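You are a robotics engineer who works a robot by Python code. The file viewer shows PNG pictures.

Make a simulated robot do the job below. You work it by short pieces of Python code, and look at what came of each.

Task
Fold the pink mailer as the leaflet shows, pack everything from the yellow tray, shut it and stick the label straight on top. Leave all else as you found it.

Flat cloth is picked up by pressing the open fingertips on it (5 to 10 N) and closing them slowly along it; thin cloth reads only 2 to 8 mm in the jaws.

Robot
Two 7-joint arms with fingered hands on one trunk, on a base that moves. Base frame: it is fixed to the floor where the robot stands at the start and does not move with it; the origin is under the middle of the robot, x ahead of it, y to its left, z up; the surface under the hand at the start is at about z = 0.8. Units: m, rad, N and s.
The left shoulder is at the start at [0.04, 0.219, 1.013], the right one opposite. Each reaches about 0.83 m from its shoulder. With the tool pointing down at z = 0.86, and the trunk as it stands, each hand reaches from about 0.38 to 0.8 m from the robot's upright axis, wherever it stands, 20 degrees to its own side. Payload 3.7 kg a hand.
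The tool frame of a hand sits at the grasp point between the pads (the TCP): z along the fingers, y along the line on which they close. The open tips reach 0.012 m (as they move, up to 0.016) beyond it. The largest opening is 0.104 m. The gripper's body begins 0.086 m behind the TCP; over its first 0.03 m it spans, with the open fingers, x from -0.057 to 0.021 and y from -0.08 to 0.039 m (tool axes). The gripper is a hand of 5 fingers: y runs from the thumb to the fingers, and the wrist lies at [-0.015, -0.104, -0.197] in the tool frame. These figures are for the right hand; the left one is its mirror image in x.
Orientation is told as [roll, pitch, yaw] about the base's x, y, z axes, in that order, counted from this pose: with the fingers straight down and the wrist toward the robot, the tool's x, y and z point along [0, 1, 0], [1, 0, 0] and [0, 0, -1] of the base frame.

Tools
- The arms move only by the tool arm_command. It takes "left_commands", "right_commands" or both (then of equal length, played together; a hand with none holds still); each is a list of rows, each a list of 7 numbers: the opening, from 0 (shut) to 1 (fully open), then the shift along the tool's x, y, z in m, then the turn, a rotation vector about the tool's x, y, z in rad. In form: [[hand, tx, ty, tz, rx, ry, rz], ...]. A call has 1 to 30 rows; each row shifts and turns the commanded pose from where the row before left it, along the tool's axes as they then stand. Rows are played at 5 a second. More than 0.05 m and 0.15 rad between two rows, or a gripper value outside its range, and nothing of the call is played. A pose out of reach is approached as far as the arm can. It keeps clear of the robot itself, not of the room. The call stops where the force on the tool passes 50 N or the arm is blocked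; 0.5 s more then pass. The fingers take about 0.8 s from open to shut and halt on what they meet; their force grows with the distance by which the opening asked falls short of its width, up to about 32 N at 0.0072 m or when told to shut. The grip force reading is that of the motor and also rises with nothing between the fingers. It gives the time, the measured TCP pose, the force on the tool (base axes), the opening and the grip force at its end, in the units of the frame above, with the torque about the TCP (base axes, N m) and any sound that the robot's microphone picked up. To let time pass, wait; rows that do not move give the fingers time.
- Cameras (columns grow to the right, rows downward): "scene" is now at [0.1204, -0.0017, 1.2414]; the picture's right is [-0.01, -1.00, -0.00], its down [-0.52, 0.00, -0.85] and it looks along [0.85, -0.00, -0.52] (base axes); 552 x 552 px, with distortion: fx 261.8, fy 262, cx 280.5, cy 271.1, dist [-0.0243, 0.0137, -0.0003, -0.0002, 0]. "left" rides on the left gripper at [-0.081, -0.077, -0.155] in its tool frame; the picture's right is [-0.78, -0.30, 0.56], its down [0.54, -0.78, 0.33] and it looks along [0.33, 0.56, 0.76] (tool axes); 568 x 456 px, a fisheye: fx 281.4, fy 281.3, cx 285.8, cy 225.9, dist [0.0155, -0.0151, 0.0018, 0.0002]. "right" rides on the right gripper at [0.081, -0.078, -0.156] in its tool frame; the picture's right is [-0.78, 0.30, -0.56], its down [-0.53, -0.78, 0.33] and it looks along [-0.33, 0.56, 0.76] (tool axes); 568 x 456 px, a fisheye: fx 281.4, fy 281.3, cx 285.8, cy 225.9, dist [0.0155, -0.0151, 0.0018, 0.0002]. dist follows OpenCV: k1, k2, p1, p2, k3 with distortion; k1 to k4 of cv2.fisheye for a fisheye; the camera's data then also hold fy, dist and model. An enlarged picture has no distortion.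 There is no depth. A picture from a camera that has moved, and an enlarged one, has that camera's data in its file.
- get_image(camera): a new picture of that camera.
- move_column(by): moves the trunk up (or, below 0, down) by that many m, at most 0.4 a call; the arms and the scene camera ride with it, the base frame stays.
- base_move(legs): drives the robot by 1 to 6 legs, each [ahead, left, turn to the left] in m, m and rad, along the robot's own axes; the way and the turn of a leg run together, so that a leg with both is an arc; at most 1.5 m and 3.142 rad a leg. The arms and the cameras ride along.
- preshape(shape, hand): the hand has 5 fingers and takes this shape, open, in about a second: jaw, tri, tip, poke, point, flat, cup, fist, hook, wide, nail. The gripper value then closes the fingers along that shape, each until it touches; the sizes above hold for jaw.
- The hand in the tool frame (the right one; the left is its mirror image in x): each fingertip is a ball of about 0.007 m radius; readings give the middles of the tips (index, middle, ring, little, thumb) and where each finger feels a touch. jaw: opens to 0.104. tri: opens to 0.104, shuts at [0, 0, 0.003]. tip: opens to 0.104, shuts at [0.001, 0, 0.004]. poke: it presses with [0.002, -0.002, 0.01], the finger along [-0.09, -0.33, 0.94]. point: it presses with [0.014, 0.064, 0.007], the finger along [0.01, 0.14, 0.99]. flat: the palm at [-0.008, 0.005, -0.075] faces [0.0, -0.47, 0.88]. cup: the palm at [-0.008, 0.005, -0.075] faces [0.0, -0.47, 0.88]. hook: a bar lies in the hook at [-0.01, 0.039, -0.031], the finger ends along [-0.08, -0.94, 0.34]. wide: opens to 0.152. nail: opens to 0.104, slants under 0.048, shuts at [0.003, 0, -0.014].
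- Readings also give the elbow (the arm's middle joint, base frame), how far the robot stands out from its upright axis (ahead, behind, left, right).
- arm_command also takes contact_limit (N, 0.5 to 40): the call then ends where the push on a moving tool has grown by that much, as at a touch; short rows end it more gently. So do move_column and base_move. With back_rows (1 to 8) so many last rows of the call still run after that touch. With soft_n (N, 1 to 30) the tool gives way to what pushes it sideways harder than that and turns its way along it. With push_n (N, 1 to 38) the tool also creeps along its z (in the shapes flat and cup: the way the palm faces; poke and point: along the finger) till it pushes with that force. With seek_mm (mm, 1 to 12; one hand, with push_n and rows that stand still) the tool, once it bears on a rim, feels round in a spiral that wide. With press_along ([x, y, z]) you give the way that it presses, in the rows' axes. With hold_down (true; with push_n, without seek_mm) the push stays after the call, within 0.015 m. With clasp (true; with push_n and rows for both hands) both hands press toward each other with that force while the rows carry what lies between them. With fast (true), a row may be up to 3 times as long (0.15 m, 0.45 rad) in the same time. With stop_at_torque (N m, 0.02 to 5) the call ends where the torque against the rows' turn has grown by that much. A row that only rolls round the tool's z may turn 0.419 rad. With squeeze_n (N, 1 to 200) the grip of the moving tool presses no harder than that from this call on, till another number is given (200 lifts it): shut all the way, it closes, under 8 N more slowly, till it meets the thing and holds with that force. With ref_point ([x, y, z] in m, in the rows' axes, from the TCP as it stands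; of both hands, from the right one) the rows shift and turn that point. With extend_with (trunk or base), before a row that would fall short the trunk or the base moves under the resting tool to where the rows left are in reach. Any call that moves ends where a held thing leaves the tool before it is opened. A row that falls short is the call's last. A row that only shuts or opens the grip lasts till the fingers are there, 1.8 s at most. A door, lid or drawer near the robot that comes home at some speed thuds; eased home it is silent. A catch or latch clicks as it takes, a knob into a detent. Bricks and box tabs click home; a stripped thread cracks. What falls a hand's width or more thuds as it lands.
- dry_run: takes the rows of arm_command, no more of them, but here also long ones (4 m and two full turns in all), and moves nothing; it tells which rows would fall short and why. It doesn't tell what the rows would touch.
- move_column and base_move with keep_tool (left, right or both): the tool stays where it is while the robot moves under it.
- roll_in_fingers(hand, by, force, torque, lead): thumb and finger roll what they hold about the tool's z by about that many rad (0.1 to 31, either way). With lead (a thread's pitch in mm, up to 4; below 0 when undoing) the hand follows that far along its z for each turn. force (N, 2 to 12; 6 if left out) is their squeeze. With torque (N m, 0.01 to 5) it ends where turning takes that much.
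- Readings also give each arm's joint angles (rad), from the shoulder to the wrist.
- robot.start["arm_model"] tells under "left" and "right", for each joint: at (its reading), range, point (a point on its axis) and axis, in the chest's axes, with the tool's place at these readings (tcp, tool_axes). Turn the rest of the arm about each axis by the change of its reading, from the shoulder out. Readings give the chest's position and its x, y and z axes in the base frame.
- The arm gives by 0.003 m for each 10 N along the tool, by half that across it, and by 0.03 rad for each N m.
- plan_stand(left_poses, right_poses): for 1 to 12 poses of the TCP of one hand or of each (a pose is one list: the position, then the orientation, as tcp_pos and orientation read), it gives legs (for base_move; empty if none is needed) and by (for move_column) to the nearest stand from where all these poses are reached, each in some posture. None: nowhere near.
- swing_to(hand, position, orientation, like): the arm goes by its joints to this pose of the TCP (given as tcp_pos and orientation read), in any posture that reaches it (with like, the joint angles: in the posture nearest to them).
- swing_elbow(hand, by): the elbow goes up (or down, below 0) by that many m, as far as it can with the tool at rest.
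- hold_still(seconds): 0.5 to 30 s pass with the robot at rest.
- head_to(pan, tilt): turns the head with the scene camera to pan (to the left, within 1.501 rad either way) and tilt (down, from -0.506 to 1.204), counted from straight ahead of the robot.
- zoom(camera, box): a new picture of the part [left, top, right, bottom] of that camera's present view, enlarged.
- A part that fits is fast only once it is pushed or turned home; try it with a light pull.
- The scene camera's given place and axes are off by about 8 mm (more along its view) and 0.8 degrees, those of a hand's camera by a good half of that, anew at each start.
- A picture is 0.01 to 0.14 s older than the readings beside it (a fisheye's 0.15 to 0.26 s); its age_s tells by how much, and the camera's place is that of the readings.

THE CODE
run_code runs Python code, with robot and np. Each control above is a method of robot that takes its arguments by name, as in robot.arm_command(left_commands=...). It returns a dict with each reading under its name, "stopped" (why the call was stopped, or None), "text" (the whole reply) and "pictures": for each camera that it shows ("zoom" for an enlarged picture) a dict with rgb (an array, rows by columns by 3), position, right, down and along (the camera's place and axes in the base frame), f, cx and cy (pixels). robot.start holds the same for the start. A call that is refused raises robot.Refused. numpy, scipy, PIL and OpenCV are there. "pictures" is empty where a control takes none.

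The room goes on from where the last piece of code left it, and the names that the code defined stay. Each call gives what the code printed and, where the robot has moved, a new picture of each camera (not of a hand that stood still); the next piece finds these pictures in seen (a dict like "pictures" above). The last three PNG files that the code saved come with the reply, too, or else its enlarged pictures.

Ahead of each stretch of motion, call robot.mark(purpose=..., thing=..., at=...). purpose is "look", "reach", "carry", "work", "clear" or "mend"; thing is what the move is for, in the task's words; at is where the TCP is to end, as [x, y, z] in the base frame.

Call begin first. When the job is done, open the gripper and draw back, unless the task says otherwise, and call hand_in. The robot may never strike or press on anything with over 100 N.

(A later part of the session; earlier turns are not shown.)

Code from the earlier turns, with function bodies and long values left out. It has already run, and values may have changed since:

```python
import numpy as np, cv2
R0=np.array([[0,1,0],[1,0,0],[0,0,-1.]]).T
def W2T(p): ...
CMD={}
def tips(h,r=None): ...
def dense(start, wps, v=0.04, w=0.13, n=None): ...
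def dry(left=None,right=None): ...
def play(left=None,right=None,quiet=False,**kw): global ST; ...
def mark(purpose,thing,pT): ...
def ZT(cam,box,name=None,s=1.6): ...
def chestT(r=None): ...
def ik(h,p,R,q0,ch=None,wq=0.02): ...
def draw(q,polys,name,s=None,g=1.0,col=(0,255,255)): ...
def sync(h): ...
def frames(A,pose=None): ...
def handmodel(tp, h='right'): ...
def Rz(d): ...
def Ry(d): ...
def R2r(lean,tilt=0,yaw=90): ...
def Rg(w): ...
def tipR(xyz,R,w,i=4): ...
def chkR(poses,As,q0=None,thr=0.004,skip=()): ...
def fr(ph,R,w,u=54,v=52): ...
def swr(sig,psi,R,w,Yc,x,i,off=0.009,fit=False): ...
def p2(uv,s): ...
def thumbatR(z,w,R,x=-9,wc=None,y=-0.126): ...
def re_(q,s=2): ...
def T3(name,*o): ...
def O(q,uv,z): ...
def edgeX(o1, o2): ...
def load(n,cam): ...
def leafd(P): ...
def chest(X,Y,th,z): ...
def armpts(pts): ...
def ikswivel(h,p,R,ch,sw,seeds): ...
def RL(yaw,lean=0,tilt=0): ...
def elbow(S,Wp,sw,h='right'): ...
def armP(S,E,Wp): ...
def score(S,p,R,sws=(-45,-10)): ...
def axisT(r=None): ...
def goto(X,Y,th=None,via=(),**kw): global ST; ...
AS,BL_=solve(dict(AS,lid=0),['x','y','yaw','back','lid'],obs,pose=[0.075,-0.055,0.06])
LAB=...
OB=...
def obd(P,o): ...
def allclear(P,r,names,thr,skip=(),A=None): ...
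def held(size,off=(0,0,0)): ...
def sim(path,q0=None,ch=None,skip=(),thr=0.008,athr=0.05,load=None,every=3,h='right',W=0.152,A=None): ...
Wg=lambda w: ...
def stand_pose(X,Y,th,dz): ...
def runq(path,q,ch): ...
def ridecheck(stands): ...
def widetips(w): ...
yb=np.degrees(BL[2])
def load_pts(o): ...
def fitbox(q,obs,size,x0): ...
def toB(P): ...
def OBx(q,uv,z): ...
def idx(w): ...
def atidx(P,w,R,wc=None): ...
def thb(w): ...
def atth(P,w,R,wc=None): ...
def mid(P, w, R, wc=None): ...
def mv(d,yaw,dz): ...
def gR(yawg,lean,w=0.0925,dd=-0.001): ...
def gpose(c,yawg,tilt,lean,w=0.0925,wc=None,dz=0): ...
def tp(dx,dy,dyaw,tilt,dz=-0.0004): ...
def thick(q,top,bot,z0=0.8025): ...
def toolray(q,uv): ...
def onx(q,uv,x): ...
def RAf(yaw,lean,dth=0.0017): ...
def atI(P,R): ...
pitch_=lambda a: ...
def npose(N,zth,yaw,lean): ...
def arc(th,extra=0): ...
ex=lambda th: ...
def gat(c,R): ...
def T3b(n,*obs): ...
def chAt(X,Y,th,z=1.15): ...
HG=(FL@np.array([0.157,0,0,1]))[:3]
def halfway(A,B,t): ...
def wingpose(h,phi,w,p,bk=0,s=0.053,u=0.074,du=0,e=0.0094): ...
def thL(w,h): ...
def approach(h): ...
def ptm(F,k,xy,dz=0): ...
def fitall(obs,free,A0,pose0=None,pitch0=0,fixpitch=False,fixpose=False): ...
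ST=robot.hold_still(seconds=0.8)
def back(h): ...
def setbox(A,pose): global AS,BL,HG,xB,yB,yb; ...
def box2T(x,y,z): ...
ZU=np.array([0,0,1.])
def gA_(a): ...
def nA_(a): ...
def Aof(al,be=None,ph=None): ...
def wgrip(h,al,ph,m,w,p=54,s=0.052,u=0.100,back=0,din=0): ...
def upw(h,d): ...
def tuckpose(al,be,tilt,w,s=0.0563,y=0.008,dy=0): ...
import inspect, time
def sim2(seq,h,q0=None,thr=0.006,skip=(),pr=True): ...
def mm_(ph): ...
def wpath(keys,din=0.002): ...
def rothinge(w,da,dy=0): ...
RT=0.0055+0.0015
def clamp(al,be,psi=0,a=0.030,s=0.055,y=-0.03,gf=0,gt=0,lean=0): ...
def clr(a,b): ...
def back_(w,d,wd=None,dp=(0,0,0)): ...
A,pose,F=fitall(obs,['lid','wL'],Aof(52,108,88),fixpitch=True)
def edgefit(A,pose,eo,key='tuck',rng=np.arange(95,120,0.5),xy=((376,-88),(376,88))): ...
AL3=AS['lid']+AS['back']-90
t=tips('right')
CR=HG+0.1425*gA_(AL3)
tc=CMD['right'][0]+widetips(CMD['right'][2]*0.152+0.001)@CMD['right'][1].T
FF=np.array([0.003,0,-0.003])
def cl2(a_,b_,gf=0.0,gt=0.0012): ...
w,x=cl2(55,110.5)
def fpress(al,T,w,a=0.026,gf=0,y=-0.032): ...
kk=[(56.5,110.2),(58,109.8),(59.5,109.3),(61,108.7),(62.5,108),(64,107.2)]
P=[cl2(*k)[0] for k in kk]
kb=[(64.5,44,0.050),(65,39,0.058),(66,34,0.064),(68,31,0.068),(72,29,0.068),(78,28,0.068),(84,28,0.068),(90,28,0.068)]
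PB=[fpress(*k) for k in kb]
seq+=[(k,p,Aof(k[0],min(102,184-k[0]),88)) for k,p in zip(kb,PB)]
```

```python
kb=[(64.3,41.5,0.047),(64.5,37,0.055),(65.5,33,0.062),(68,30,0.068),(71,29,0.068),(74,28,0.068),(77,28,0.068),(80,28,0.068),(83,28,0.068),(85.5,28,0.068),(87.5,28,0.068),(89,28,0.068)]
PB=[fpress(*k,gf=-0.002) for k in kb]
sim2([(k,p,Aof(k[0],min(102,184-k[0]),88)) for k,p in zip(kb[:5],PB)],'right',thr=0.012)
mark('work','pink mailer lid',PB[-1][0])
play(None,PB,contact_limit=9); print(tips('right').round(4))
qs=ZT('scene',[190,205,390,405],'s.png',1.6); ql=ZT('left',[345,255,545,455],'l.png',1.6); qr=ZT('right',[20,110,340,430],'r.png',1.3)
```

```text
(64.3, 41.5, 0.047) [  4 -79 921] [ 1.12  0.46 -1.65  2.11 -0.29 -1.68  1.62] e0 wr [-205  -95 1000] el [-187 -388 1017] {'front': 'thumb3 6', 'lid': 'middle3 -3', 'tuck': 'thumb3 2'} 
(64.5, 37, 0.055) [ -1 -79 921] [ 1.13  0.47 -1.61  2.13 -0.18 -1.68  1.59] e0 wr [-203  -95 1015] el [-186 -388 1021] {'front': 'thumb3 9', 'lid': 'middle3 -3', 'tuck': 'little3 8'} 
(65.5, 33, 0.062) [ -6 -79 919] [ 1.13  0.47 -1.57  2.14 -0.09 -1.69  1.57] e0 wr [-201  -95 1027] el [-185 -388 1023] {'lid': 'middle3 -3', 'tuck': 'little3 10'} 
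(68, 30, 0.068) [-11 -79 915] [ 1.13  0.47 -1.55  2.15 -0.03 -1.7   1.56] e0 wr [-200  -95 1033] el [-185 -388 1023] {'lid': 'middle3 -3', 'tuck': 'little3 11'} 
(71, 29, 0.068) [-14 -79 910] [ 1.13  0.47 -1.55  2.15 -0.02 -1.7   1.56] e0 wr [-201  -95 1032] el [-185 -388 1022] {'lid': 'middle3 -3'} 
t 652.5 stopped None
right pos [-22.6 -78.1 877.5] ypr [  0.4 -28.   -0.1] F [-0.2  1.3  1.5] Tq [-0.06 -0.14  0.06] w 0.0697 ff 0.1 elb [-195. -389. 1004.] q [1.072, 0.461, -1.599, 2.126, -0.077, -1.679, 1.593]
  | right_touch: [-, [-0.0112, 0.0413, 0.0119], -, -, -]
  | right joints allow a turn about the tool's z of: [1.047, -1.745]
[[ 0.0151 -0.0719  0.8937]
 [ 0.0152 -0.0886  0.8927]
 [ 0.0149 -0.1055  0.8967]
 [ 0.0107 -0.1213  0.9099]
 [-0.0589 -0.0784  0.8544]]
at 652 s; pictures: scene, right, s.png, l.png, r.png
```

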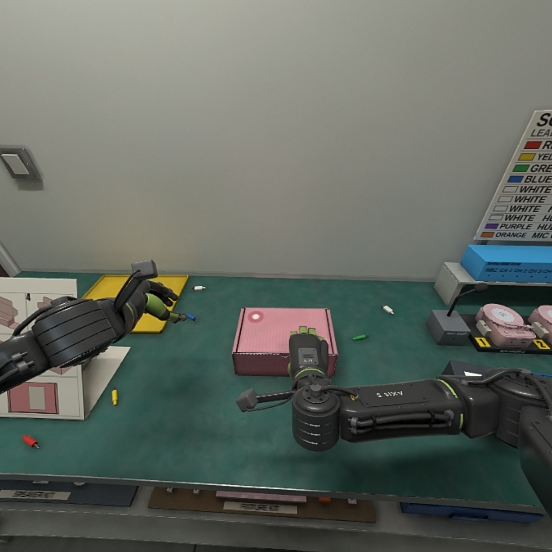

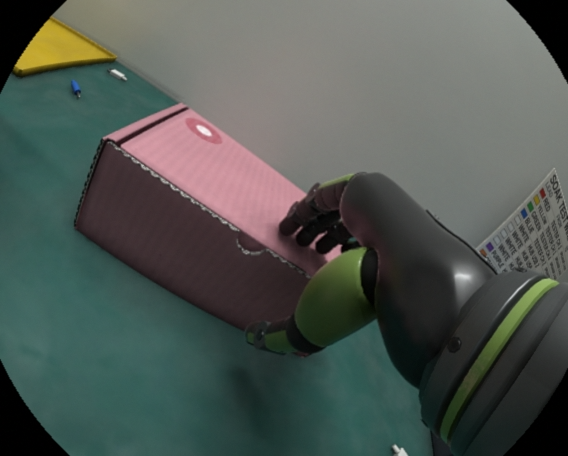

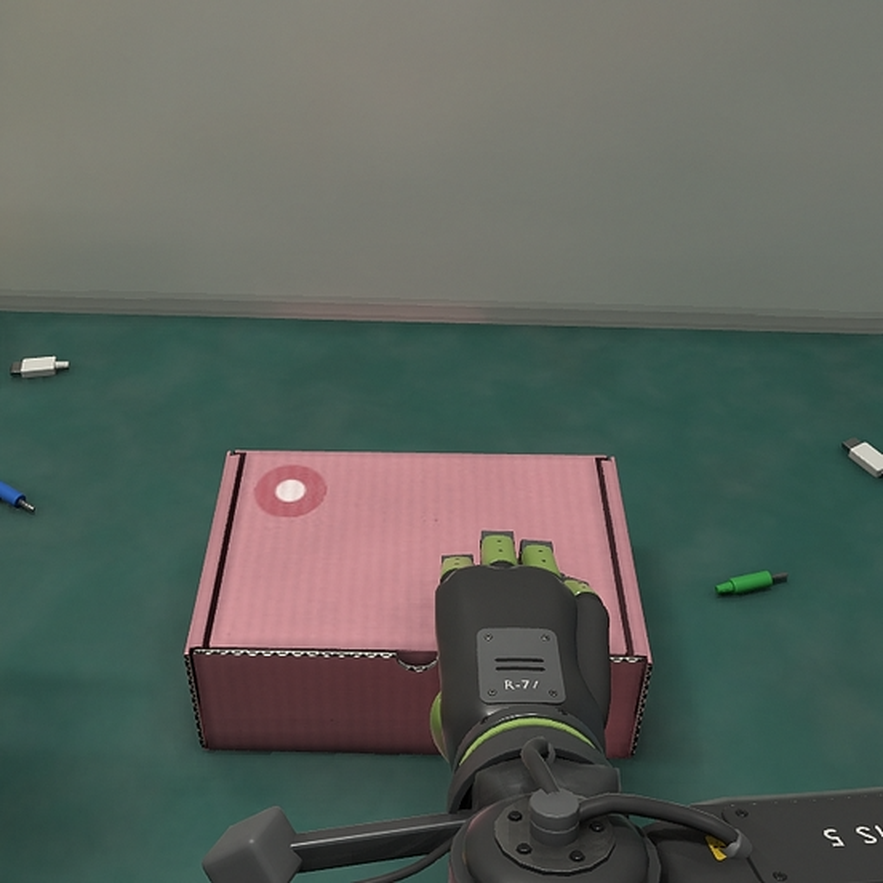

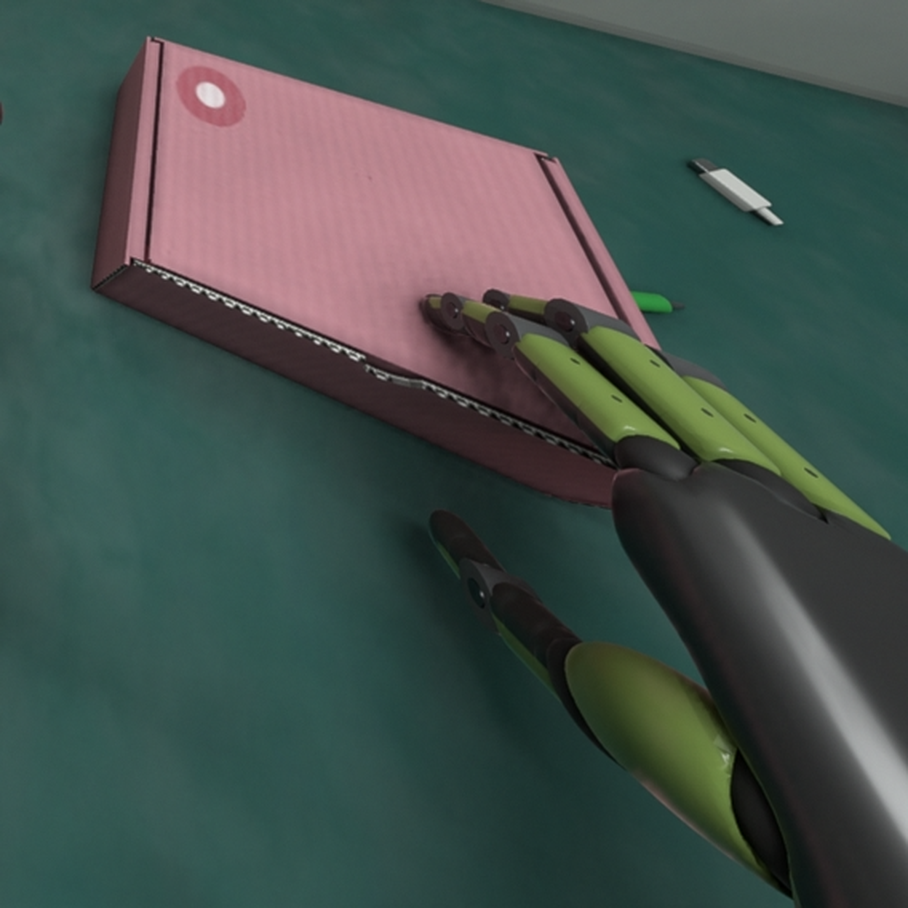

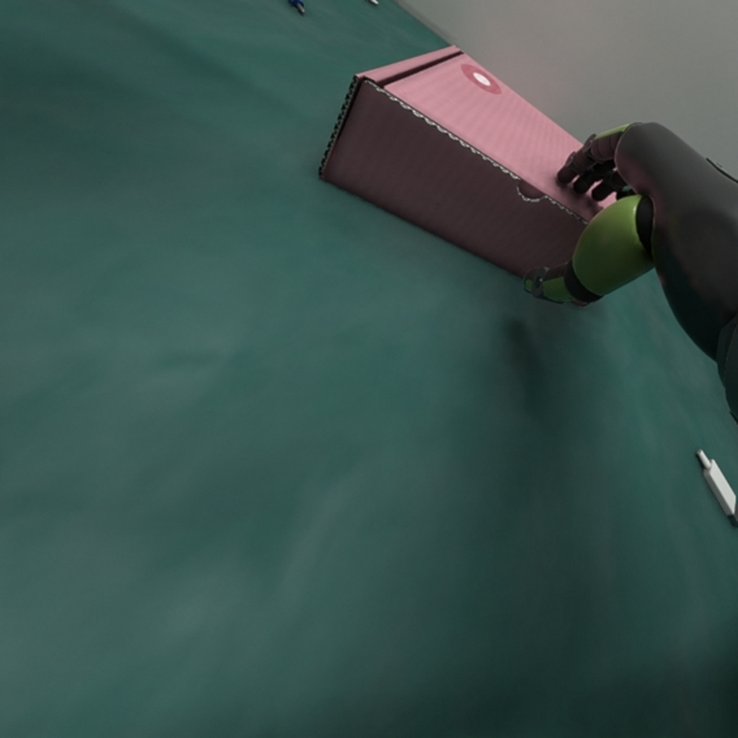

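```python
print(LAB, {k:v for k,v in OB.items()})
q1=ZT('scene',[0,355,90,430],'s.png',1.5)
import os; print([f for f in os.listdir('.') if f.endswith('.png')][:200])
```

```text
[[-0.04807961 -0.43697847  0.8736004 ]
 [-0.06499431 -0.51132175  0.8734923 ]
 [-0.17631985 -0.48532759  0.8726478 ]
 [-0.15932916 -0.41111603  0.87267973]] {'rimR': ((np.float64(0.224), np.float64(0.307), np.float64(0.806)), -1.6, (0.135, 0.002, 0.006)), 'rimL': ((np.float64(0.231), np.float64(0.624), np.float64(0.806)), -1.6, (0.135, 0.002, 0.006)), 'rimN': ((np.float64(0.093), np.float64(0.469), np.float64(0.806)), -1.6, (0.002, 0.16, 0.006)), 'rimF': ((np.float64(0.361), np.float64(0.46199999999999997), np.float64(0.806)), -1.6, (0.002, 0.16, 0.006)), 'wall': ((0.48, 0, 1.0), -1.6, (0.1, 1, 1)), 'stick': ((np.float64(0.06875939547118076), np.float64(0.021867424584308306), np.float64(0.809)), np.float64(3.630636685273335), (0.028, 0.02, 0.007)), 'usb': ((np.float64(0.03185389498410475), np.float64(-0.06764924444330035), np.float64(0.811)), np.float64(3.630636685273335), (0.018, 0.0427, 0.009)), 'guide': ((np.float64(0.07737945279800076), np.float64(-0.015606628212020732), np.float64(0.8515)), np.float64(-0.11645503046613118), (0.035, 0.047, 0.0023)), 'speaker': ((np.float64(0.09940079889797306), np.float64(-0.05835323607138912), np.float64(0.8215)), np.float64(3.630636685273335), (0.044, 0.055, 0.0195)), 'platter': ((np.float64(0.09483131253031124), np.float64(-0.04160898946738353), np.float64(0.846)), np.float64(3.630636685273335), (0.042, 0.0465, 0.003)), 'tonearm': ((np.float64(0.12244075279452532), np.float64(-0.0819415917674682), np.float64(0.851)), np.float64(3.630636685273335), (0.03, 0.008, 0.006)), 'record': ((np.float64(0.07234491024656291), np.float64(-0.03259643048567187), np.float64(0.8575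)), np.float64(-0.11645503046613118), (0.049, 0.049, 0.0033))}
['s0.png', 'r.png', 't0.png', 'a.png', 'o0.png', 'c.png', 's.png', 's2.png', 'z3.png', 'z1.png', 'o1.png', 'l.png', 't2.png', 'o2.png', 'z2.png', 't1.png', 'b.png']
at 652 s; pictures: s.png
```

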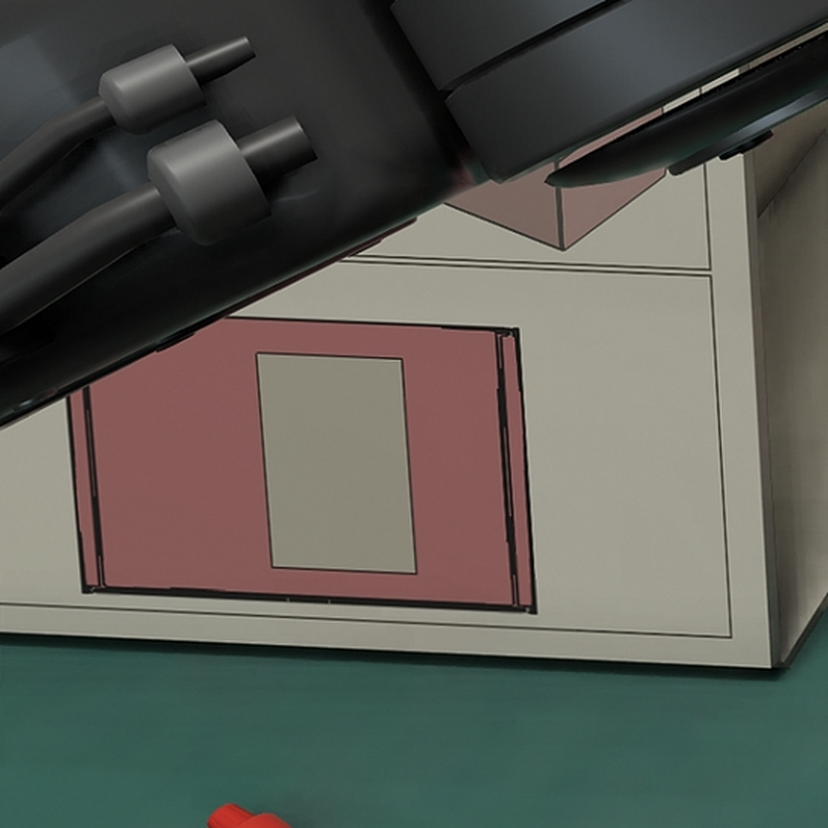

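```python
for k in ['stick','usb','guide','speaker','platter','tonearm','record']: OB.pop(k,None)
LN=(LAB[2]+LAB[3])/2; LFar=(LAB[0]+LAB[1])/2; ld=(LFar-LN); ld[2]=0; ld/=np.linalg.norm(ld); lyaw=np.degrees(np.arctan2(ld[1],ld[0])); print(LN,lyaw)
c=LN+ld*(0.026+0.066); OB['disp']=((c[0],c[1],0.836),lyaw,(0.066,0.060,0.036))
def lgrip(T,w,dep=0.013,back=0,up=0):
    R=Rz(lyaw)@Ry(-T)@R0; P=LN+ld*(dep-back)+ZU*up
    return [P-R@np.array([0,0,0.0025]),R,Wg(w)]
AC=Aof(90,90,88)
r0=CMD['right']
for T in (60,70):
    wps=[[r0[0]+np.array([-0.004,-0.004,0.028]),r0[1],Wg(0.06)],[np.array([-0.075,-0.16,0.945]),halfway(r0[1],lgrip(T,0)[1],0.25),Wg(0.05)],
     [np.array([-0.16,-0.33,0.915]),halfway(r0[1],lgrip(T,0)[1],0.7),Wg(0.04)],lgrip(T,0.036,back=0.055,up=0.008),lgrip(T,0.03,back=0)]
    P=dense(r0,wps,0.035,0.12); print(T,len(P))
    sim2([(i,w,AC) for i,w in enumerate(P)],'right',thr=0.012); print(dry(None,P))
```

```text
[-0.1678245  -0.44822181  0.87266376] -13.115079898877788
60 15
0 [-27 -85 906] [ 1.11  0.48 -1.56  2.19 -0.03 -1.73  1.57] e0 wr [-213 -100 1030] el [-189 -392 1018]  
1 [ -41 -104  926] [ 1.12  0.53 -1.56  2.3  -0.06 -1.8   1.56] e0 wr [-232 -115 1041] el [-193 -405 1024]  
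2 [ -60 -134  940] [ 1.12  0.61 -1.59  2.42 -0.13 -1.86  1.57] e0 wr [-256 -141 1047] el [-204 -429 1029]  
3 [ -77 -164  945] [ 1.11  0.7  -1.65  2.51 -0.23 -1.9   1.59] e1 wr [-278 -165 1042] el [-220 -453 1032]  
4 [ -93 -192  943] [ 1.18  0.72 -1.85  2.51 -0.33 -1.96  1.71] e18 wr [-289 -175 1018] el [-217 -459 1047]  
5 [-108 -221  939] [ 1.21  0.77 -2.05  2.51 -0.52 -2.01  1.81] e29 wr [-305 -197  988] el [-226 -472 1054]  
6 [-122 -251  933] [ 1.22  0.86 -2.25  2.51 -0.73 -2.01  1.9 ] e33 wr [-326 -230  961] el [-246 -495 1060]  
7 [-137 -282  926] [ 1.28  0.95 -2.47  2.51 -0.88 -2.01  2.02] e30 wr [-346 -266  945] el [-265 -516 1077]  
8 [-151 -312  919] [ 1.28  1.1  -2.57  2.51 -1.04 -1.94  2.06] e23 wr [-365 -298  938] el [-304 -543 1087]  
9 [-166 -342  912] [ 1.22  1.29 -2.57  2.51 -1.16 -1.82  2.09] e12 wr [-384 -324  937] el [-358 -568 1098]  
10 [-184 -376  903] [ 1.17  1.46 -2.56  2.5  -1.27 -1.73  2.16] e0 wr [-403 -350  935] el [-410 -582 1115]  
11 [-200 -409  893] [ 1.11  1.54 -2.56  2.4  -1.37 -1.73  2.29] e0 wr [-421 -379  915] el [-434 -585 1123]  
12 [-210 -433  884] [ 1.05  1.54 -2.56  2.31 -1.41 -1.79  2.38] e0 wr [-431 -399  896] el [-436 -585 1123]  
13 [-199 -445  878] [ 1.07  1.53 -2.55  2.26 -1.38 -1.78  2.43] e0 wr [-420 -409  886] el [-432 -584 1122]  
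14 [-157 -451  874] [ 1.14  1.5  -2.48  2.21 -1.27 -1.68  2.44] e0 wr [-378 -415  882] el [-420 -583 1119] {'disp': 'middle3 12'} 
right hand would fall short: row 4, 5, 6, 7, 8, 9, 10, 11, 12, 13 (row 4: joint 4 at its end (1 is at the shoulder); short by 0.004 m and 0.0 rad; another posture of the arm reaches the last pose; with extend_with the robot looks for a place from which the rows are in reach)
right fingertips at the last pose, as now bent (base frame): [[0.372, -0.49, 0.909], [0.363, -0.505, 0.909], [0.351, -0.518, 0.912], [0.335, -0.525, 0.92], [0.332, -0.473, 0.836]]
70 15
0 [-27 -85 906] [ 1.11  0.48 -1.56  2.19 -0.03 -1.73  1.57] e0 wr [-213 -100 1029] el [-189 -392 1018]  
1 [ -41 -104  926] [ 1.12  0.52 -1.58  2.3  -0.09 -1.81  1.57] e0 wr [-234 -115 1038] el [-193 -405 1023]  
2 [ -60 -134  940] [ 1.12  0.61 -1.61  2.42 -0.18 -1.87  1.57] e0 wr [-260 -141 1040] el [-205 -429 1027]  
3 [ -77 -164  945] [ 1.1   0.7  -1.68  2.51 -0.31 -1.9   1.58] e0 wr [-283 -166 1033] el [-222 -453 1029]  
4 [ -93 -192  943] [ 1.15  0.73 -1.88  2.51 -0.46 -1.96  1.69] e14 wr [-296 -179 1006] el [-223 -461 1039]  
5 [-108 -221  939] [ 1.17  0.79 -2.08  2.51 -0.65 -2.01  1.79] e22 wr [-314 -203  977] el [-233 -476 1047]  
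6 [-122 -251  933] [ 1.17  0.88 -2.25  2.51 -0.85 -2.01  1.87] e22 wr [-334 -235  955] el [-255 -500 1053]  
7 [-137 -282  926] [ 1.2   0.98 -2.42  2.51 -1.   -2.01  1.95] e17 wr [-353 -267  942] el [-277 -521 1066]  
8 [-151 -312  919] [ 1.23  1.09 -2.55  2.51 -1.12 -1.99  2.01] e7 wr [-371 -294  935] el [-304 -541 1079]  
9 [-166 -342  912] [ 1.17  1.22 -2.56  2.48 -1.25 -1.94  2.07] e0 wr [-388 -319  926] el [-343 -561 1086]  
10 [-184 -376  903] [ 1.09  1.33 -2.56  2.39 -1.37 -1.93  2.18] e0 wr [-406 -350  903] el [-376 -572 1092]  
11 [-200 -409  893] [ 1.02  1.37 -2.56  2.28 -1.44 -1.98  2.3 ] e0 wr [-422 -379  880] el [-392 -576 1095]  
12 [-210 -433  884] [ 0.79  1.4  -2.35  2.18 -1.48 -2.01  2.38] e0 wr [-430 -399  857] el [-407 -578 1089]  
13 [-200 -445  878] [ 0.8   1.39 -2.33  2.12 -1.45 -2.    2.43] e0 wr [-418 -410  847] el [-404 -577 1088]  
14 [-157 -451  874] [ 0.87  1.37 -2.28  2.07 -1.35 -1.89  2.46] e0 wr [-376 -415  843] el [-395 -575 1088]  
right hand would fall short: row 5, 6, 7, 8, 9, 10, 11, 12, 13 (row 5: joint 4 at its end (1 is at the shoulder); short by 0.033 m and 0.052 rad; another posture of the arm reaches the last pose; with extend_with the robot looks for a place from which the rows are in reach)
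right fingertips at the last pose, as now bent (base frame): [[0.366, -0.487, 0.912], [0.358, -0.501, 0.912], [0.346, -0.514, 0.914], [0.328, -0.521, 0.921], [0.338, -0.476, 0.833]]
at 652 s; pictures: scene
```

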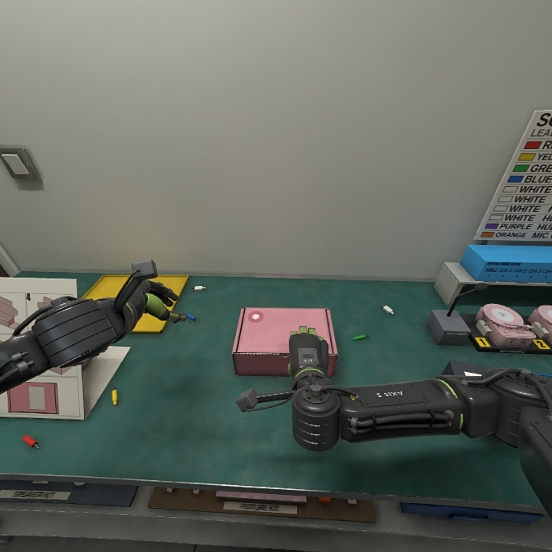

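```python
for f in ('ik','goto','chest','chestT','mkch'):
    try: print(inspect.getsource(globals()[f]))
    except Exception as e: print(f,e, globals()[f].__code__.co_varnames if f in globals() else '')
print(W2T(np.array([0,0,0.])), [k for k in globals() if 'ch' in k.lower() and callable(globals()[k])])
```

```text
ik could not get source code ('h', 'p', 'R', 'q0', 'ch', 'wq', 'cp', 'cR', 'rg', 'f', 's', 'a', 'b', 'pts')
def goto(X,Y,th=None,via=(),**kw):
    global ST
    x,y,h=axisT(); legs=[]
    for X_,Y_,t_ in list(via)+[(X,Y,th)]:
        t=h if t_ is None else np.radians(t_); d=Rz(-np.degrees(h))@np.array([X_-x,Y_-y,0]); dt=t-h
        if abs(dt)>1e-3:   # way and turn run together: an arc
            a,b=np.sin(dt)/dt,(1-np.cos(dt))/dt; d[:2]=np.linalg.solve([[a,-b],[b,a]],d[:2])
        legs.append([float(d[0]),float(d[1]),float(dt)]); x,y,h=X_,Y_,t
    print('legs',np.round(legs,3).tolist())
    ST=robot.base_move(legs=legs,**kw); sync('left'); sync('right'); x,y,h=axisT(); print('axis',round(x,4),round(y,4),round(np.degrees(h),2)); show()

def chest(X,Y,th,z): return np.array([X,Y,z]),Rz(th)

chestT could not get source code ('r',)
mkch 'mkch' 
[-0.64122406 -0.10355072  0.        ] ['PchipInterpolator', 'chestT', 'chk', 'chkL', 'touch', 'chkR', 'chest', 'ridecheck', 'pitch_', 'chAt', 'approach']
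at 652 s; pictures: none, as the robot has not moved
```

```python
def sim3(seq,h,ch,q0=None,thr=0.008,pr=True,skip=()):
    q=np.array(ST[h+'_joint angles'] if q0 is None else q0); out=[]
    for lab,w in seq:
        for _ in range(3): q,e,pts=ik(h,w[0],w[1],q,ch=ch)
        HM=handmodel(widetips(w[2]*0.152+0.001),h); P=w[0]+HM[0]@w[1].T; o=allclear(P,HM[1],HM[2],thr,skip,AC)
        Pa,r=armP(pts[1],pts[3],pts[5]); o2=allclear(Pa,r,['upper']*10+['fore']*14,0.03,(),AC)
        out.append((np.r_[P,Pa],np.r_[HM[1],r],list(HM[2])+['upper']*10+['fore']*14,q))
        if pr: print(lab,np.round(w[0]*1000).astype(int),q.round(2),'e%.0f'%(e*1000),'wr',(pts[5]*1000).round().astype(int),'el',(pts[3]*1000).round().astype(int),o or '',o2 or '')
    return out
print(chestT(),axisT())
ZL=0.8865
def lplace(T,th,up=0,w=0.0):
    R=Rz(yb)@Ry(-T)@R0; Fe=box2T(0.0572,-0.0195,ZL+up); P=Fe+0.1013*(-xB*np.cos(np.radians(th))+ZU*np.sin(np.radians(th)))
    return [P-R@np.array([0,0,0.0025]),R,Wg(w)]
for st in [(-0.63,-0.10,0),(-0.64,-0.13,-8)]:
    ch=chest(st[0]+0.005,st[1],st[2],1.146); print(st)
    T=66
    seq=[('lift',[r0[0]+np.array([st[0]+0.498,st[1]+0.054,0.05]),r0[1],Wg(0.05)]),('mid',[np.array([-0.19,-0.30,0.91]),halfway(r0[1],lgrip(T,0)[1],0.6),Wg(0.04)]),('pre',lgrip(T,0.036,back=0.055,up=0.008)),('grip',lgrip(T,0.003)),('up',lgrip(T,0.003,back=0.02,up=0.08)),
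         ('carry',[np.array([-0.08,-0.26,0.97]),lgrip(T,0)[1],0]),('over',lplace(62,35,0.02)),('lay',lplace(52,9))]
    sim3(seq,'right',ch)
```

```text
(array([-0.49471835, -0.05072252,  1.1457    ]), array([[ 0.99984592, -0.01965349,  0.00135738],
       [ 0.01965349,  0.99984592,  0.00129905],
       [-0.0014    , -0.0013    ,  1.        ]])) (np.float64(-0.4982222155951526), np.float64(-0.05411264381889821), 0.021600000000000008)
(-0.63, -0.1, 0)
lift [-154 -125  925] [ 1.15  0.43 -1.52  2.18  0.03 -1.74  1.53] e0 wr [-339 -141 1050] el [-315 -433 1026]  
mid [-190 -300  910] [ 0.98  0.96 -1.83  2.38 -0.73 -1.69  1.78] e0 wr [-409 -284  954] el [-425 -567 1032]  
pre [-211 -438  882] [ 0.86  1.23 -1.98  2.13 -1.16 -1.69  2.23] e0 wr [-431 -402  866] el [-499 -611 1061]  
grip [-157 -451  874] [ 0.92  1.18 -1.93  1.98 -1.07 -1.57  2.29] e0 wr [-378 -415  858] el [-480 -604 1058] {'disp': 'middle3 4'} 
up [-177 -446  954] [ 1.02  1.36 -1.88  2.26 -1.02 -1.5   2.14] e0 wr [-397 -410  938] el [-518 -625 1098]  
carry [ -80 -260  970] [ 1.1   0.68 -1.71  2.03 -0.74 -1.7   1.76] e0 wr [-300 -224  955] el [-357 -503 1028]  
over [ 28 -67 966] [ 1.19  0.17 -1.64  1.41 -0.57 -1.32  1.81] e0 wr [-195  -83  966] el [-293 -352 1028]  
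lay [ 11 -67 904] [ 1.13  0.17 -1.64  1.42 -0.46 -1.3   1.78] e0 wr [-209  -83  943] el [-301 -353 1010] {'front': 'thumb3 2', 'lid': 'thumb3 2', 'tuck': 'thumb3 2'} 
(-0.64, -0.13, -8)
lift [-164 -155  925] [ 1.16  0.29 -1.54  2.07  0.05 -1.65  1.49] e0 wr [-349 -171 1050] el [-355 -464 1026]  
mid [-190 -300  910] [ 1.04  0.7  -1.81  2.25 -0.64 -1.65  1.72] e0 wr [-409 -284  954] el [-438 -570 1015]  
pre [-211 -438  882] [ 0.96  1.   -1.98  2.07 -1.09 -1.62  2.13] e0 wr [-431 -402  866] el [-517 -628 1034]  
grip [-157 -451  874] [ 1.01  0.94 -1.93  1.91 -1.01 -1.51  2.2 ] e0 wr [-378 -415  858] el [-496 -618 1034] {'disp': 'middle3 4'} 
up [-177 -446  954] [ 1.12  1.09 -1.9   2.19 -0.93 -1.49  2.03] e0 wr [-397 -410  938] el [-521 -641 1071]  
carry [ -80 -260  970] [ 1.15  0.42 -1.74  1.85 -0.69 -1.64  1.76] e0 wr [-300 -224  955] el [-375 -500 1023]  
over [ 28 -67 966] [ 1.2  -0.12 -1.67  1.11 -0.57 -1.19  1.86] e0 wr [-195  -83  966] el [-331 -334 1032]  
lay [ 11 -67 904] [ 1.14 -0.11 -1.67  1.13 -0.45 -1.16  1.8 ] e0 wr [-209  -83  943] el [-338 -336 1014] {'front': 'thumb3 2', 'lid': 'thumb3 2', 'tuck': 'thumb3 2'}
at 652 s; pictures: none, as the robot has not moved
```

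```python
P=[fpress(a,28,0.068,gf=-0.002) for a in (89.7,90.4,91.1)]
mark('work','pink mailer lid',P[-1][0])
play(None,P,contact_limit=5); print(tips('right').round(4)[1]); print([l for l in ST['text'].split('\n') if 'sound' in l.lower() or 'heard' in l.lower()])
q0_=ZT('left',[345,255,545,455],'l0.png',1.6)
sync('right'); r0=CMD['right']
P=dense(r0,[[r0[0]+np.array([-0.002,-0.003,0.028]),r0[1],Wg(0.062)],[r0[0]+np.array([-0.012,-0.04,0.055]),halfway(r0[1],lgrip(66,0)[1],0.15),Wg(0.052)]],0.02,0.1)
mark('clear','pink mailer lid',P[-1][0])
play(None,P)
ql=ZT('left',[345,255,545,455],'l.png',1.6); qs=ZT('scene',[190,205,390,405],'s.png',1.6)
```

```text
t 653.6 stopped None
right pos [-21.4 -78.8 874. ] ypr [  0.3 -28.2  -0.1] F [-0.2  0.8  3.8] Tq [-0.08 -0.17  0.05] w 0.0697 ff 0.1 elb [-195. -387. 1005.] q [1.065, 0.463, -1.604, 2.119, -0.089, -1.67, 1.599]
  | right_touch: [-, [-0.0106, 0.0406, 0.0116], -, -, -]
  | right joints allow a turn about the tool's z of: [0.524, -1.745]
[ 0.0163 -0.0894  0.8894]
[]
t 655.1 stopped None
right pos [ -33.2 -117.7  925.9] ypr [ -1.3 -33.7  -1. ] F [-0.6 -0.4 -0.3] Tq [ 0.    0.   -0.02] w 0.0533 ff 0.0 elb [-200. -418. 1022.] q [1.115, 0.564, -1.585, 2.299, -0.133, -1.787, 1.564]
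  | right joints allow a turn about the tool's z of: [1.047, -1.745]
at 655 s; pictures: scene, right, l0.png, l.png, s.png
```

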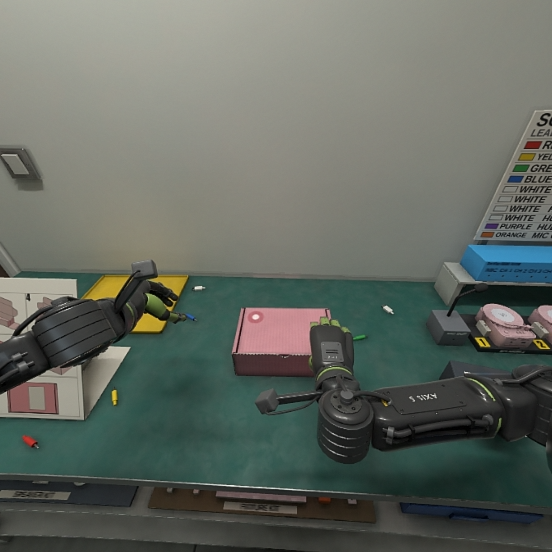

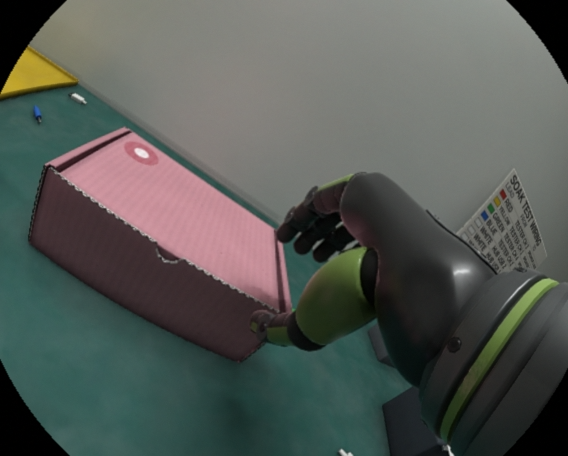

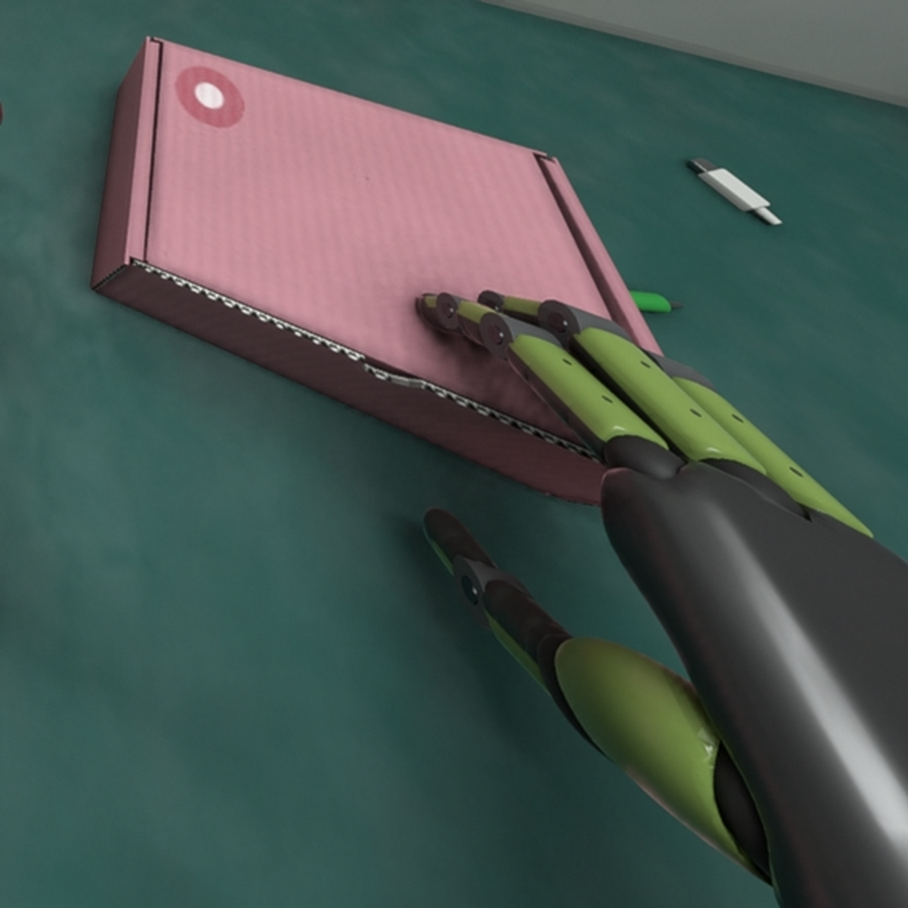

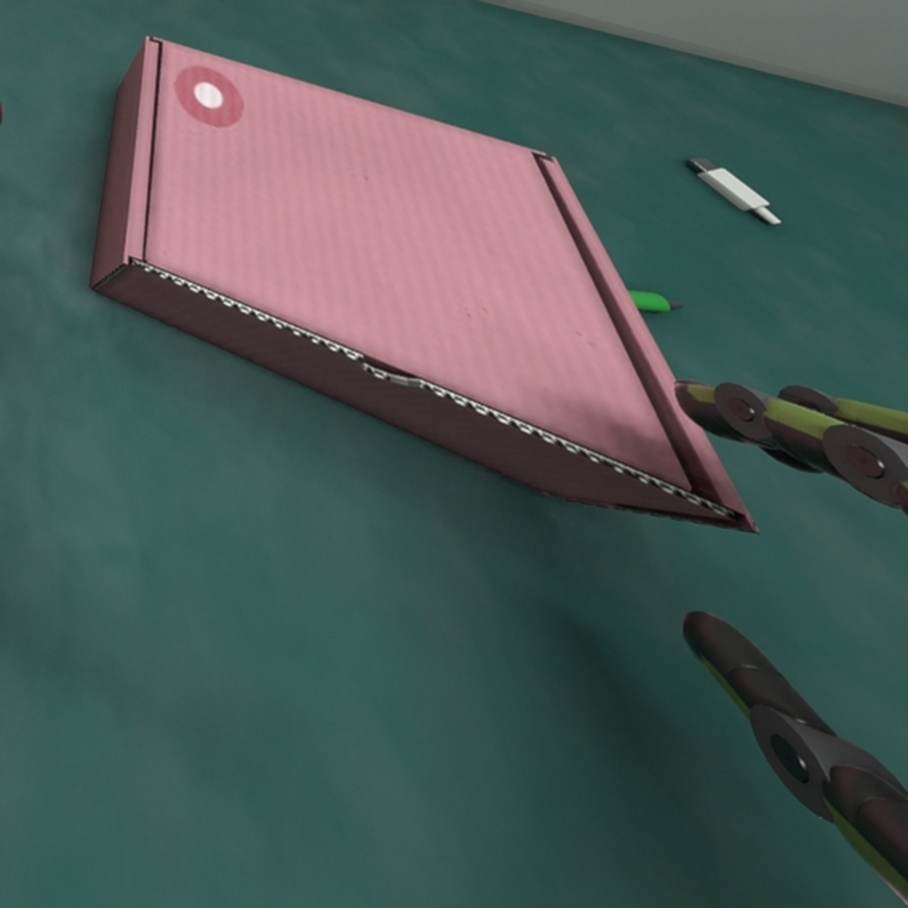

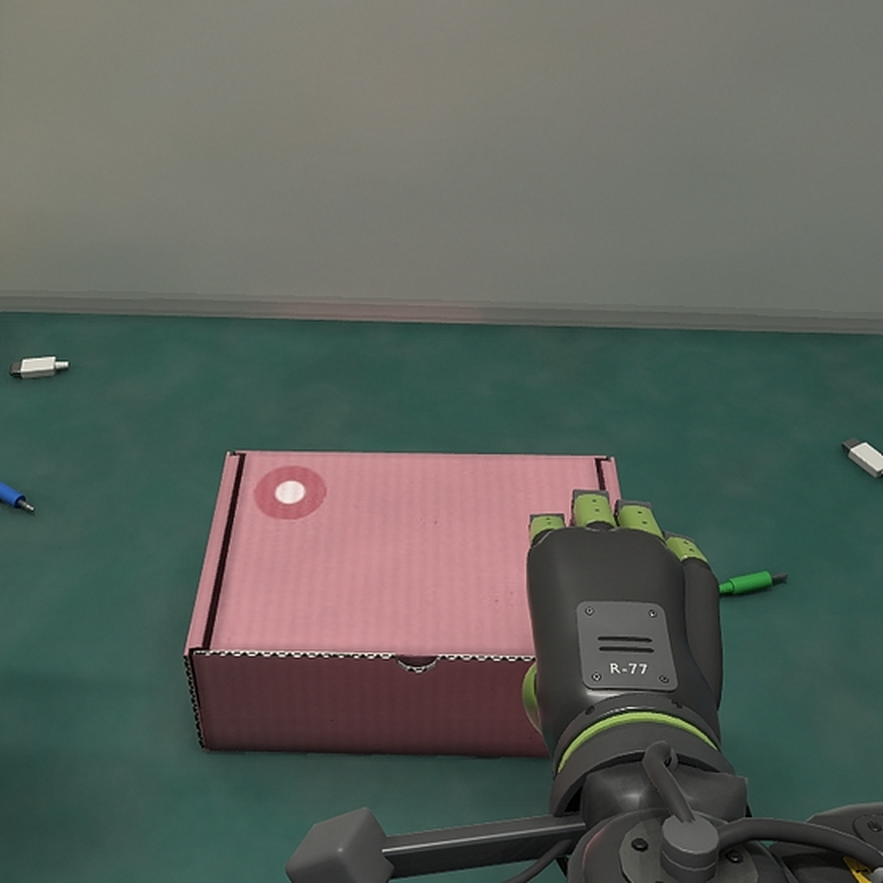

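```python
TG=66
pre=lgrip(TG,0.036,back=0.05,up=0.004)
mark('reach','label',pre[0])
goto(-0.618,-0.078,None)
r0=CMD['right']
wps=[[np.array([-0.195,-0.29,0.915]),halfway(r0[1],pre[1],0.55),Wg(0.045)],[np.array([-0.213,-0.40,0.888]),halfway(r0[1],pre[1],0.92),Wg(0.038)],pre]
P=dense(r0,wps,0.03,0.1)
sim3([(i,w) for i,w in enumerate(P)],'right',chestT()); d_=dry(None,P); print(d_)
```

```text
legs [[-0.12, -0.021, 0.0]]
axis -0.6156 -0.0763 1.41
t 657.0 stopped None
left pos [-121.6  150.  1009.6] ypr [ 38.7  -8.3 -38.4] F [-0.9 -0.4  0.3] Tq [-0.    0.01 -0.03] w 0.0396 ff 0.0 elb [-448.  419. 1063.] q [0.953, 1.082, -0.892, 2.327, 0.536, -1.389, 1.929]
right pos [-155.  -142.6  927.7] ypr [ -1.4 -33.6  -0.8] F [-0.9 -0.2 -0.5] Tq [-0.01  0.02  0.02] w 0.0533 ff 0.0 elb [-318. -441. 1021.] q [1.115, 0.564, -1.581, 2.299, -0.129, -1.785, 1.566]
0 [-163 -169  926] [ 1.09  0.65 -1.63  2.36 -0.23 -1.79  1.59] e0 wr [-366 -172 1021] el [-336 -464 1024]  
1 [-171 -196  925] [ 1.07  0.73 -1.69  2.4  -0.35 -1.78  1.62] e0 wr [-379 -195 1008] el [-353 -487 1025]  
2 [-179 -223  922] [ 1.04  0.82 -1.74  2.44 -0.48 -1.77  1.66] e0 wr [-391 -217  994] el [-373 -508 1027]  
3 [-186 -250  920] [ 1.01  0.91 -1.8   2.45 -0.6  -1.74  1.71] e0 wr [-402 -240  979] el [-394 -529 1032]  
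4 [-192 -277  917] [ 0.98  1.   -1.85  2.45 -0.73 -1.72  1.77] e0 wr [-411 -263  964] el [-416 -547 1038]  
5 [-198 -304  913] [ 0.95  1.08 -1.89  2.43 -0.84 -1.69  1.84] e0 wr [-418 -286  948] el [-438 -562 1045]  
6 [-204 -332  907] [ 0.92  1.16 -1.93  2.39 -0.95 -1.68  1.93] e0 wr [-425 -309  931] el [-457 -573 1053]  
7 [-209 -359  900] [ 0.89  1.21 -1.96  2.34 -1.04 -1.67  2.02] e0 wr [-431 -332  912] el [-474 -582 1060]  
8 [-212 -386  892] [ 0.86  1.25 -1.98  2.27 -1.12 -1.68  2.12] e0 wr [-434 -355  893] el [-485 -587 1065]  
9 [-212 -412  885] [ 0.85  1.29 -1.99  2.19 -1.16 -1.68  2.22] e0 wr [-433 -379  876] el [-494 -591 1070]  
10 [-206 -439  878] [ 0.84  1.31 -1.99  2.1  -1.18 -1.67  2.32] e0 wr [-426 -403  862] el [-499 -593 1074]  
every row is in reach
right fingertips at the last pose, as now bent (base frame): [[0.323, -0.461, 0.906], [0.315, -0.475, 0.906], [0.303, -0.487, 0.908], [0.286, -0.494, 0.914], [0.296, -0.451, 0.844]]
at 657 s; pictures: scene, right, left
```

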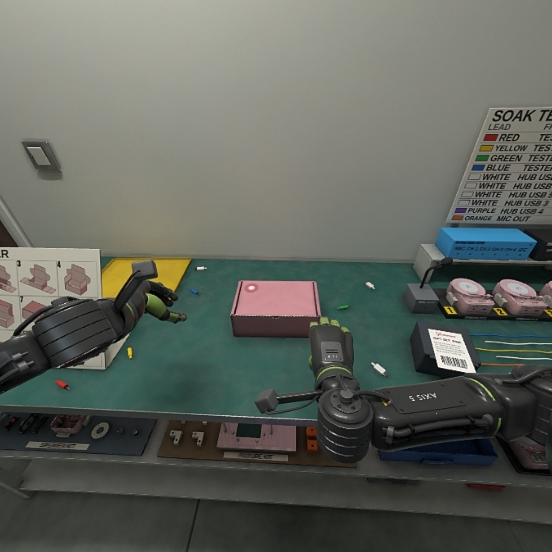

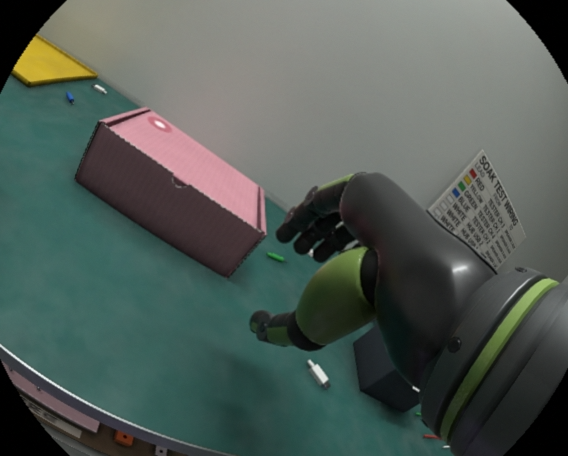

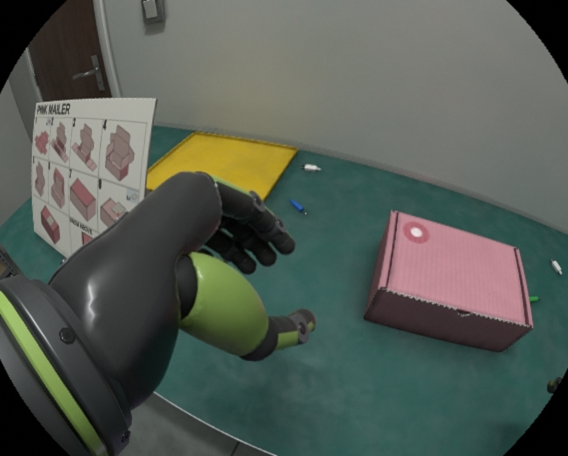

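```python
q1=ZT('scene',[400,305,492,397],'s.png',1.6); draw(q1,[np.r_[LAB,LAB[:1]]],'s2.png')
q2=ZT('left',[20,95,180,255],'l.png',1.6)
```

```text
at 657 s; pictures: s.png, s2.png, l.png
```

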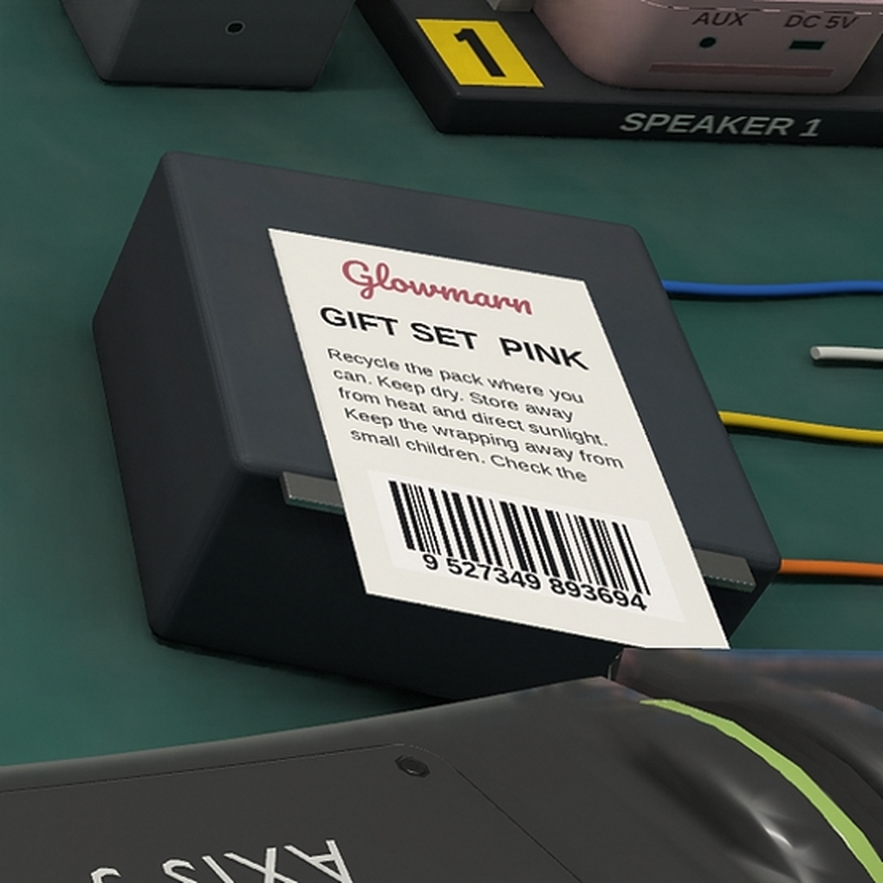

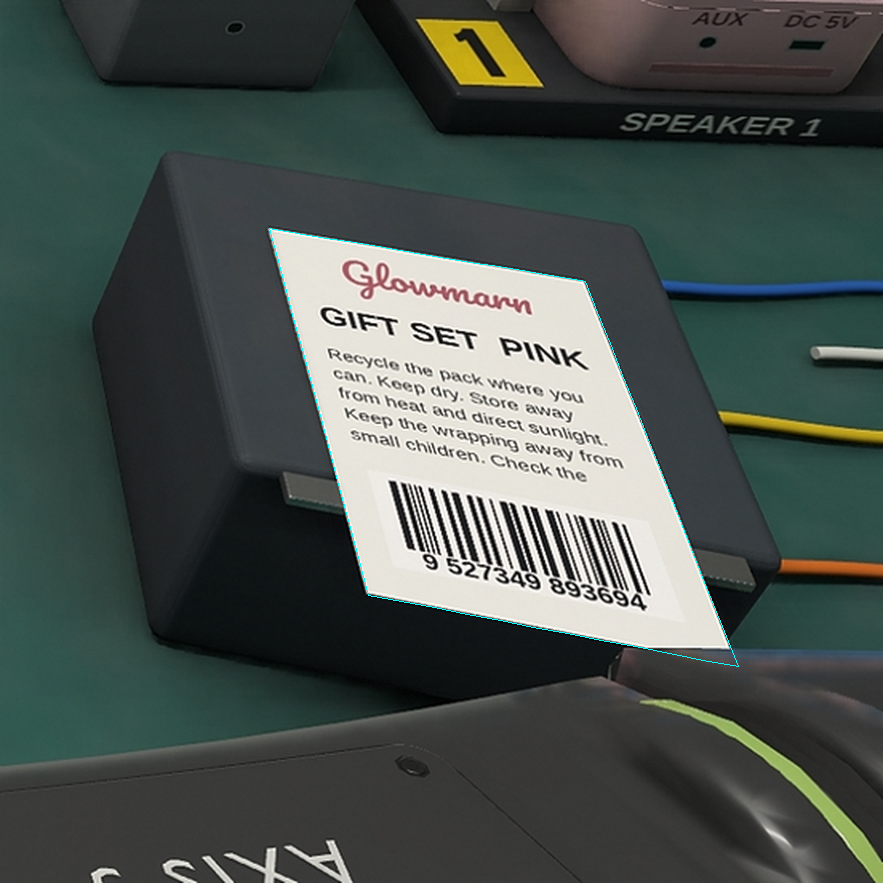

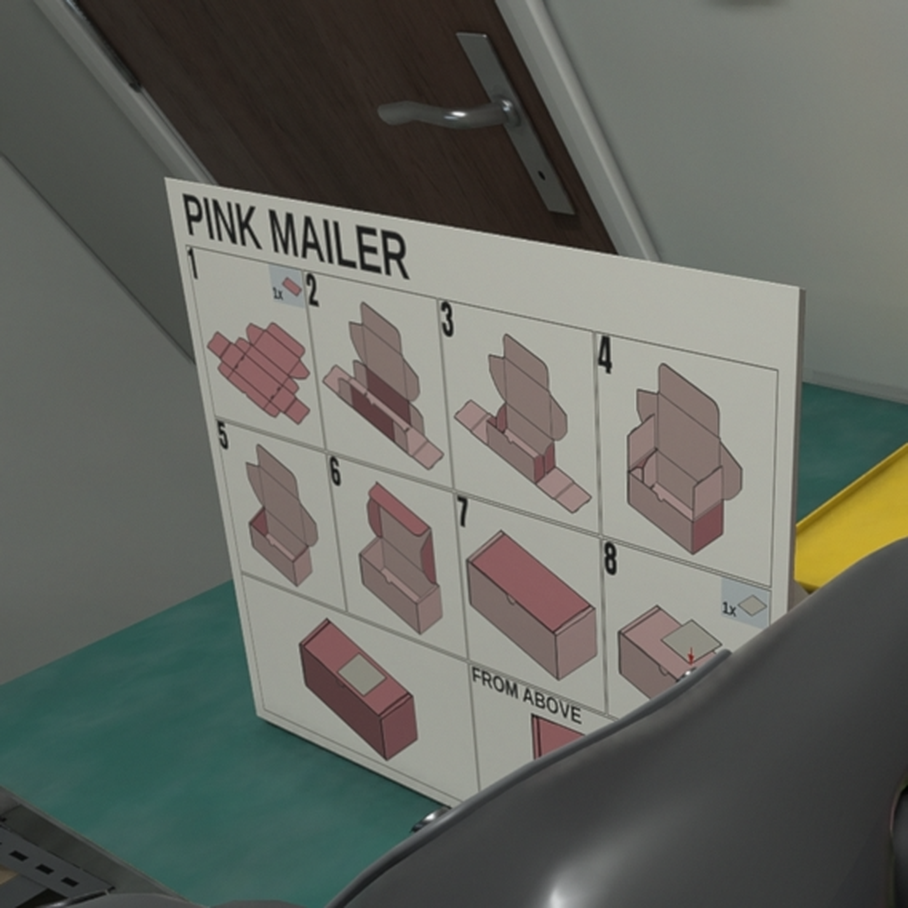

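```python
mark('reach','label',pre[0])
play(None,P); print(tips('right').round(4))
qr=ZT('right',[150,130,410,390],'r.png',1.6); draw(qr,[np.r_[LAB,LAB[:1]]]+list(tips('right')),'r2.png')
qs=ZT('scene',[400,305,520,425],'s.png',1.6)
```

```text
t 659.6 stopped None
right pos [-206.9 -442.8  877.1] ypr [-12.6 -66.2  -0.3] F [ 0.  -0.1  0.2] Tq [-0.02  0.03 -0.01] w 0.037 ff 0.0 elb [-503. -594. 1075.] q [0.799, 1.323, -1.946, 2.105, -1.197, -1.651, 2.32]
  | right joints allow a turn about the tool's z of: [3.316, -1.745]
[[-0.1915 -0.4393  0.8981]
 [-0.1962 -0.4564  0.8984]
 [-0.203  -0.4713  0.9015]
 [-0.2154 -0.4832  0.9075]
 [-0.2148 -0.4414  0.8523]]
at 660 s; pictures: scene, right, r.png, r2.png, s.png
```

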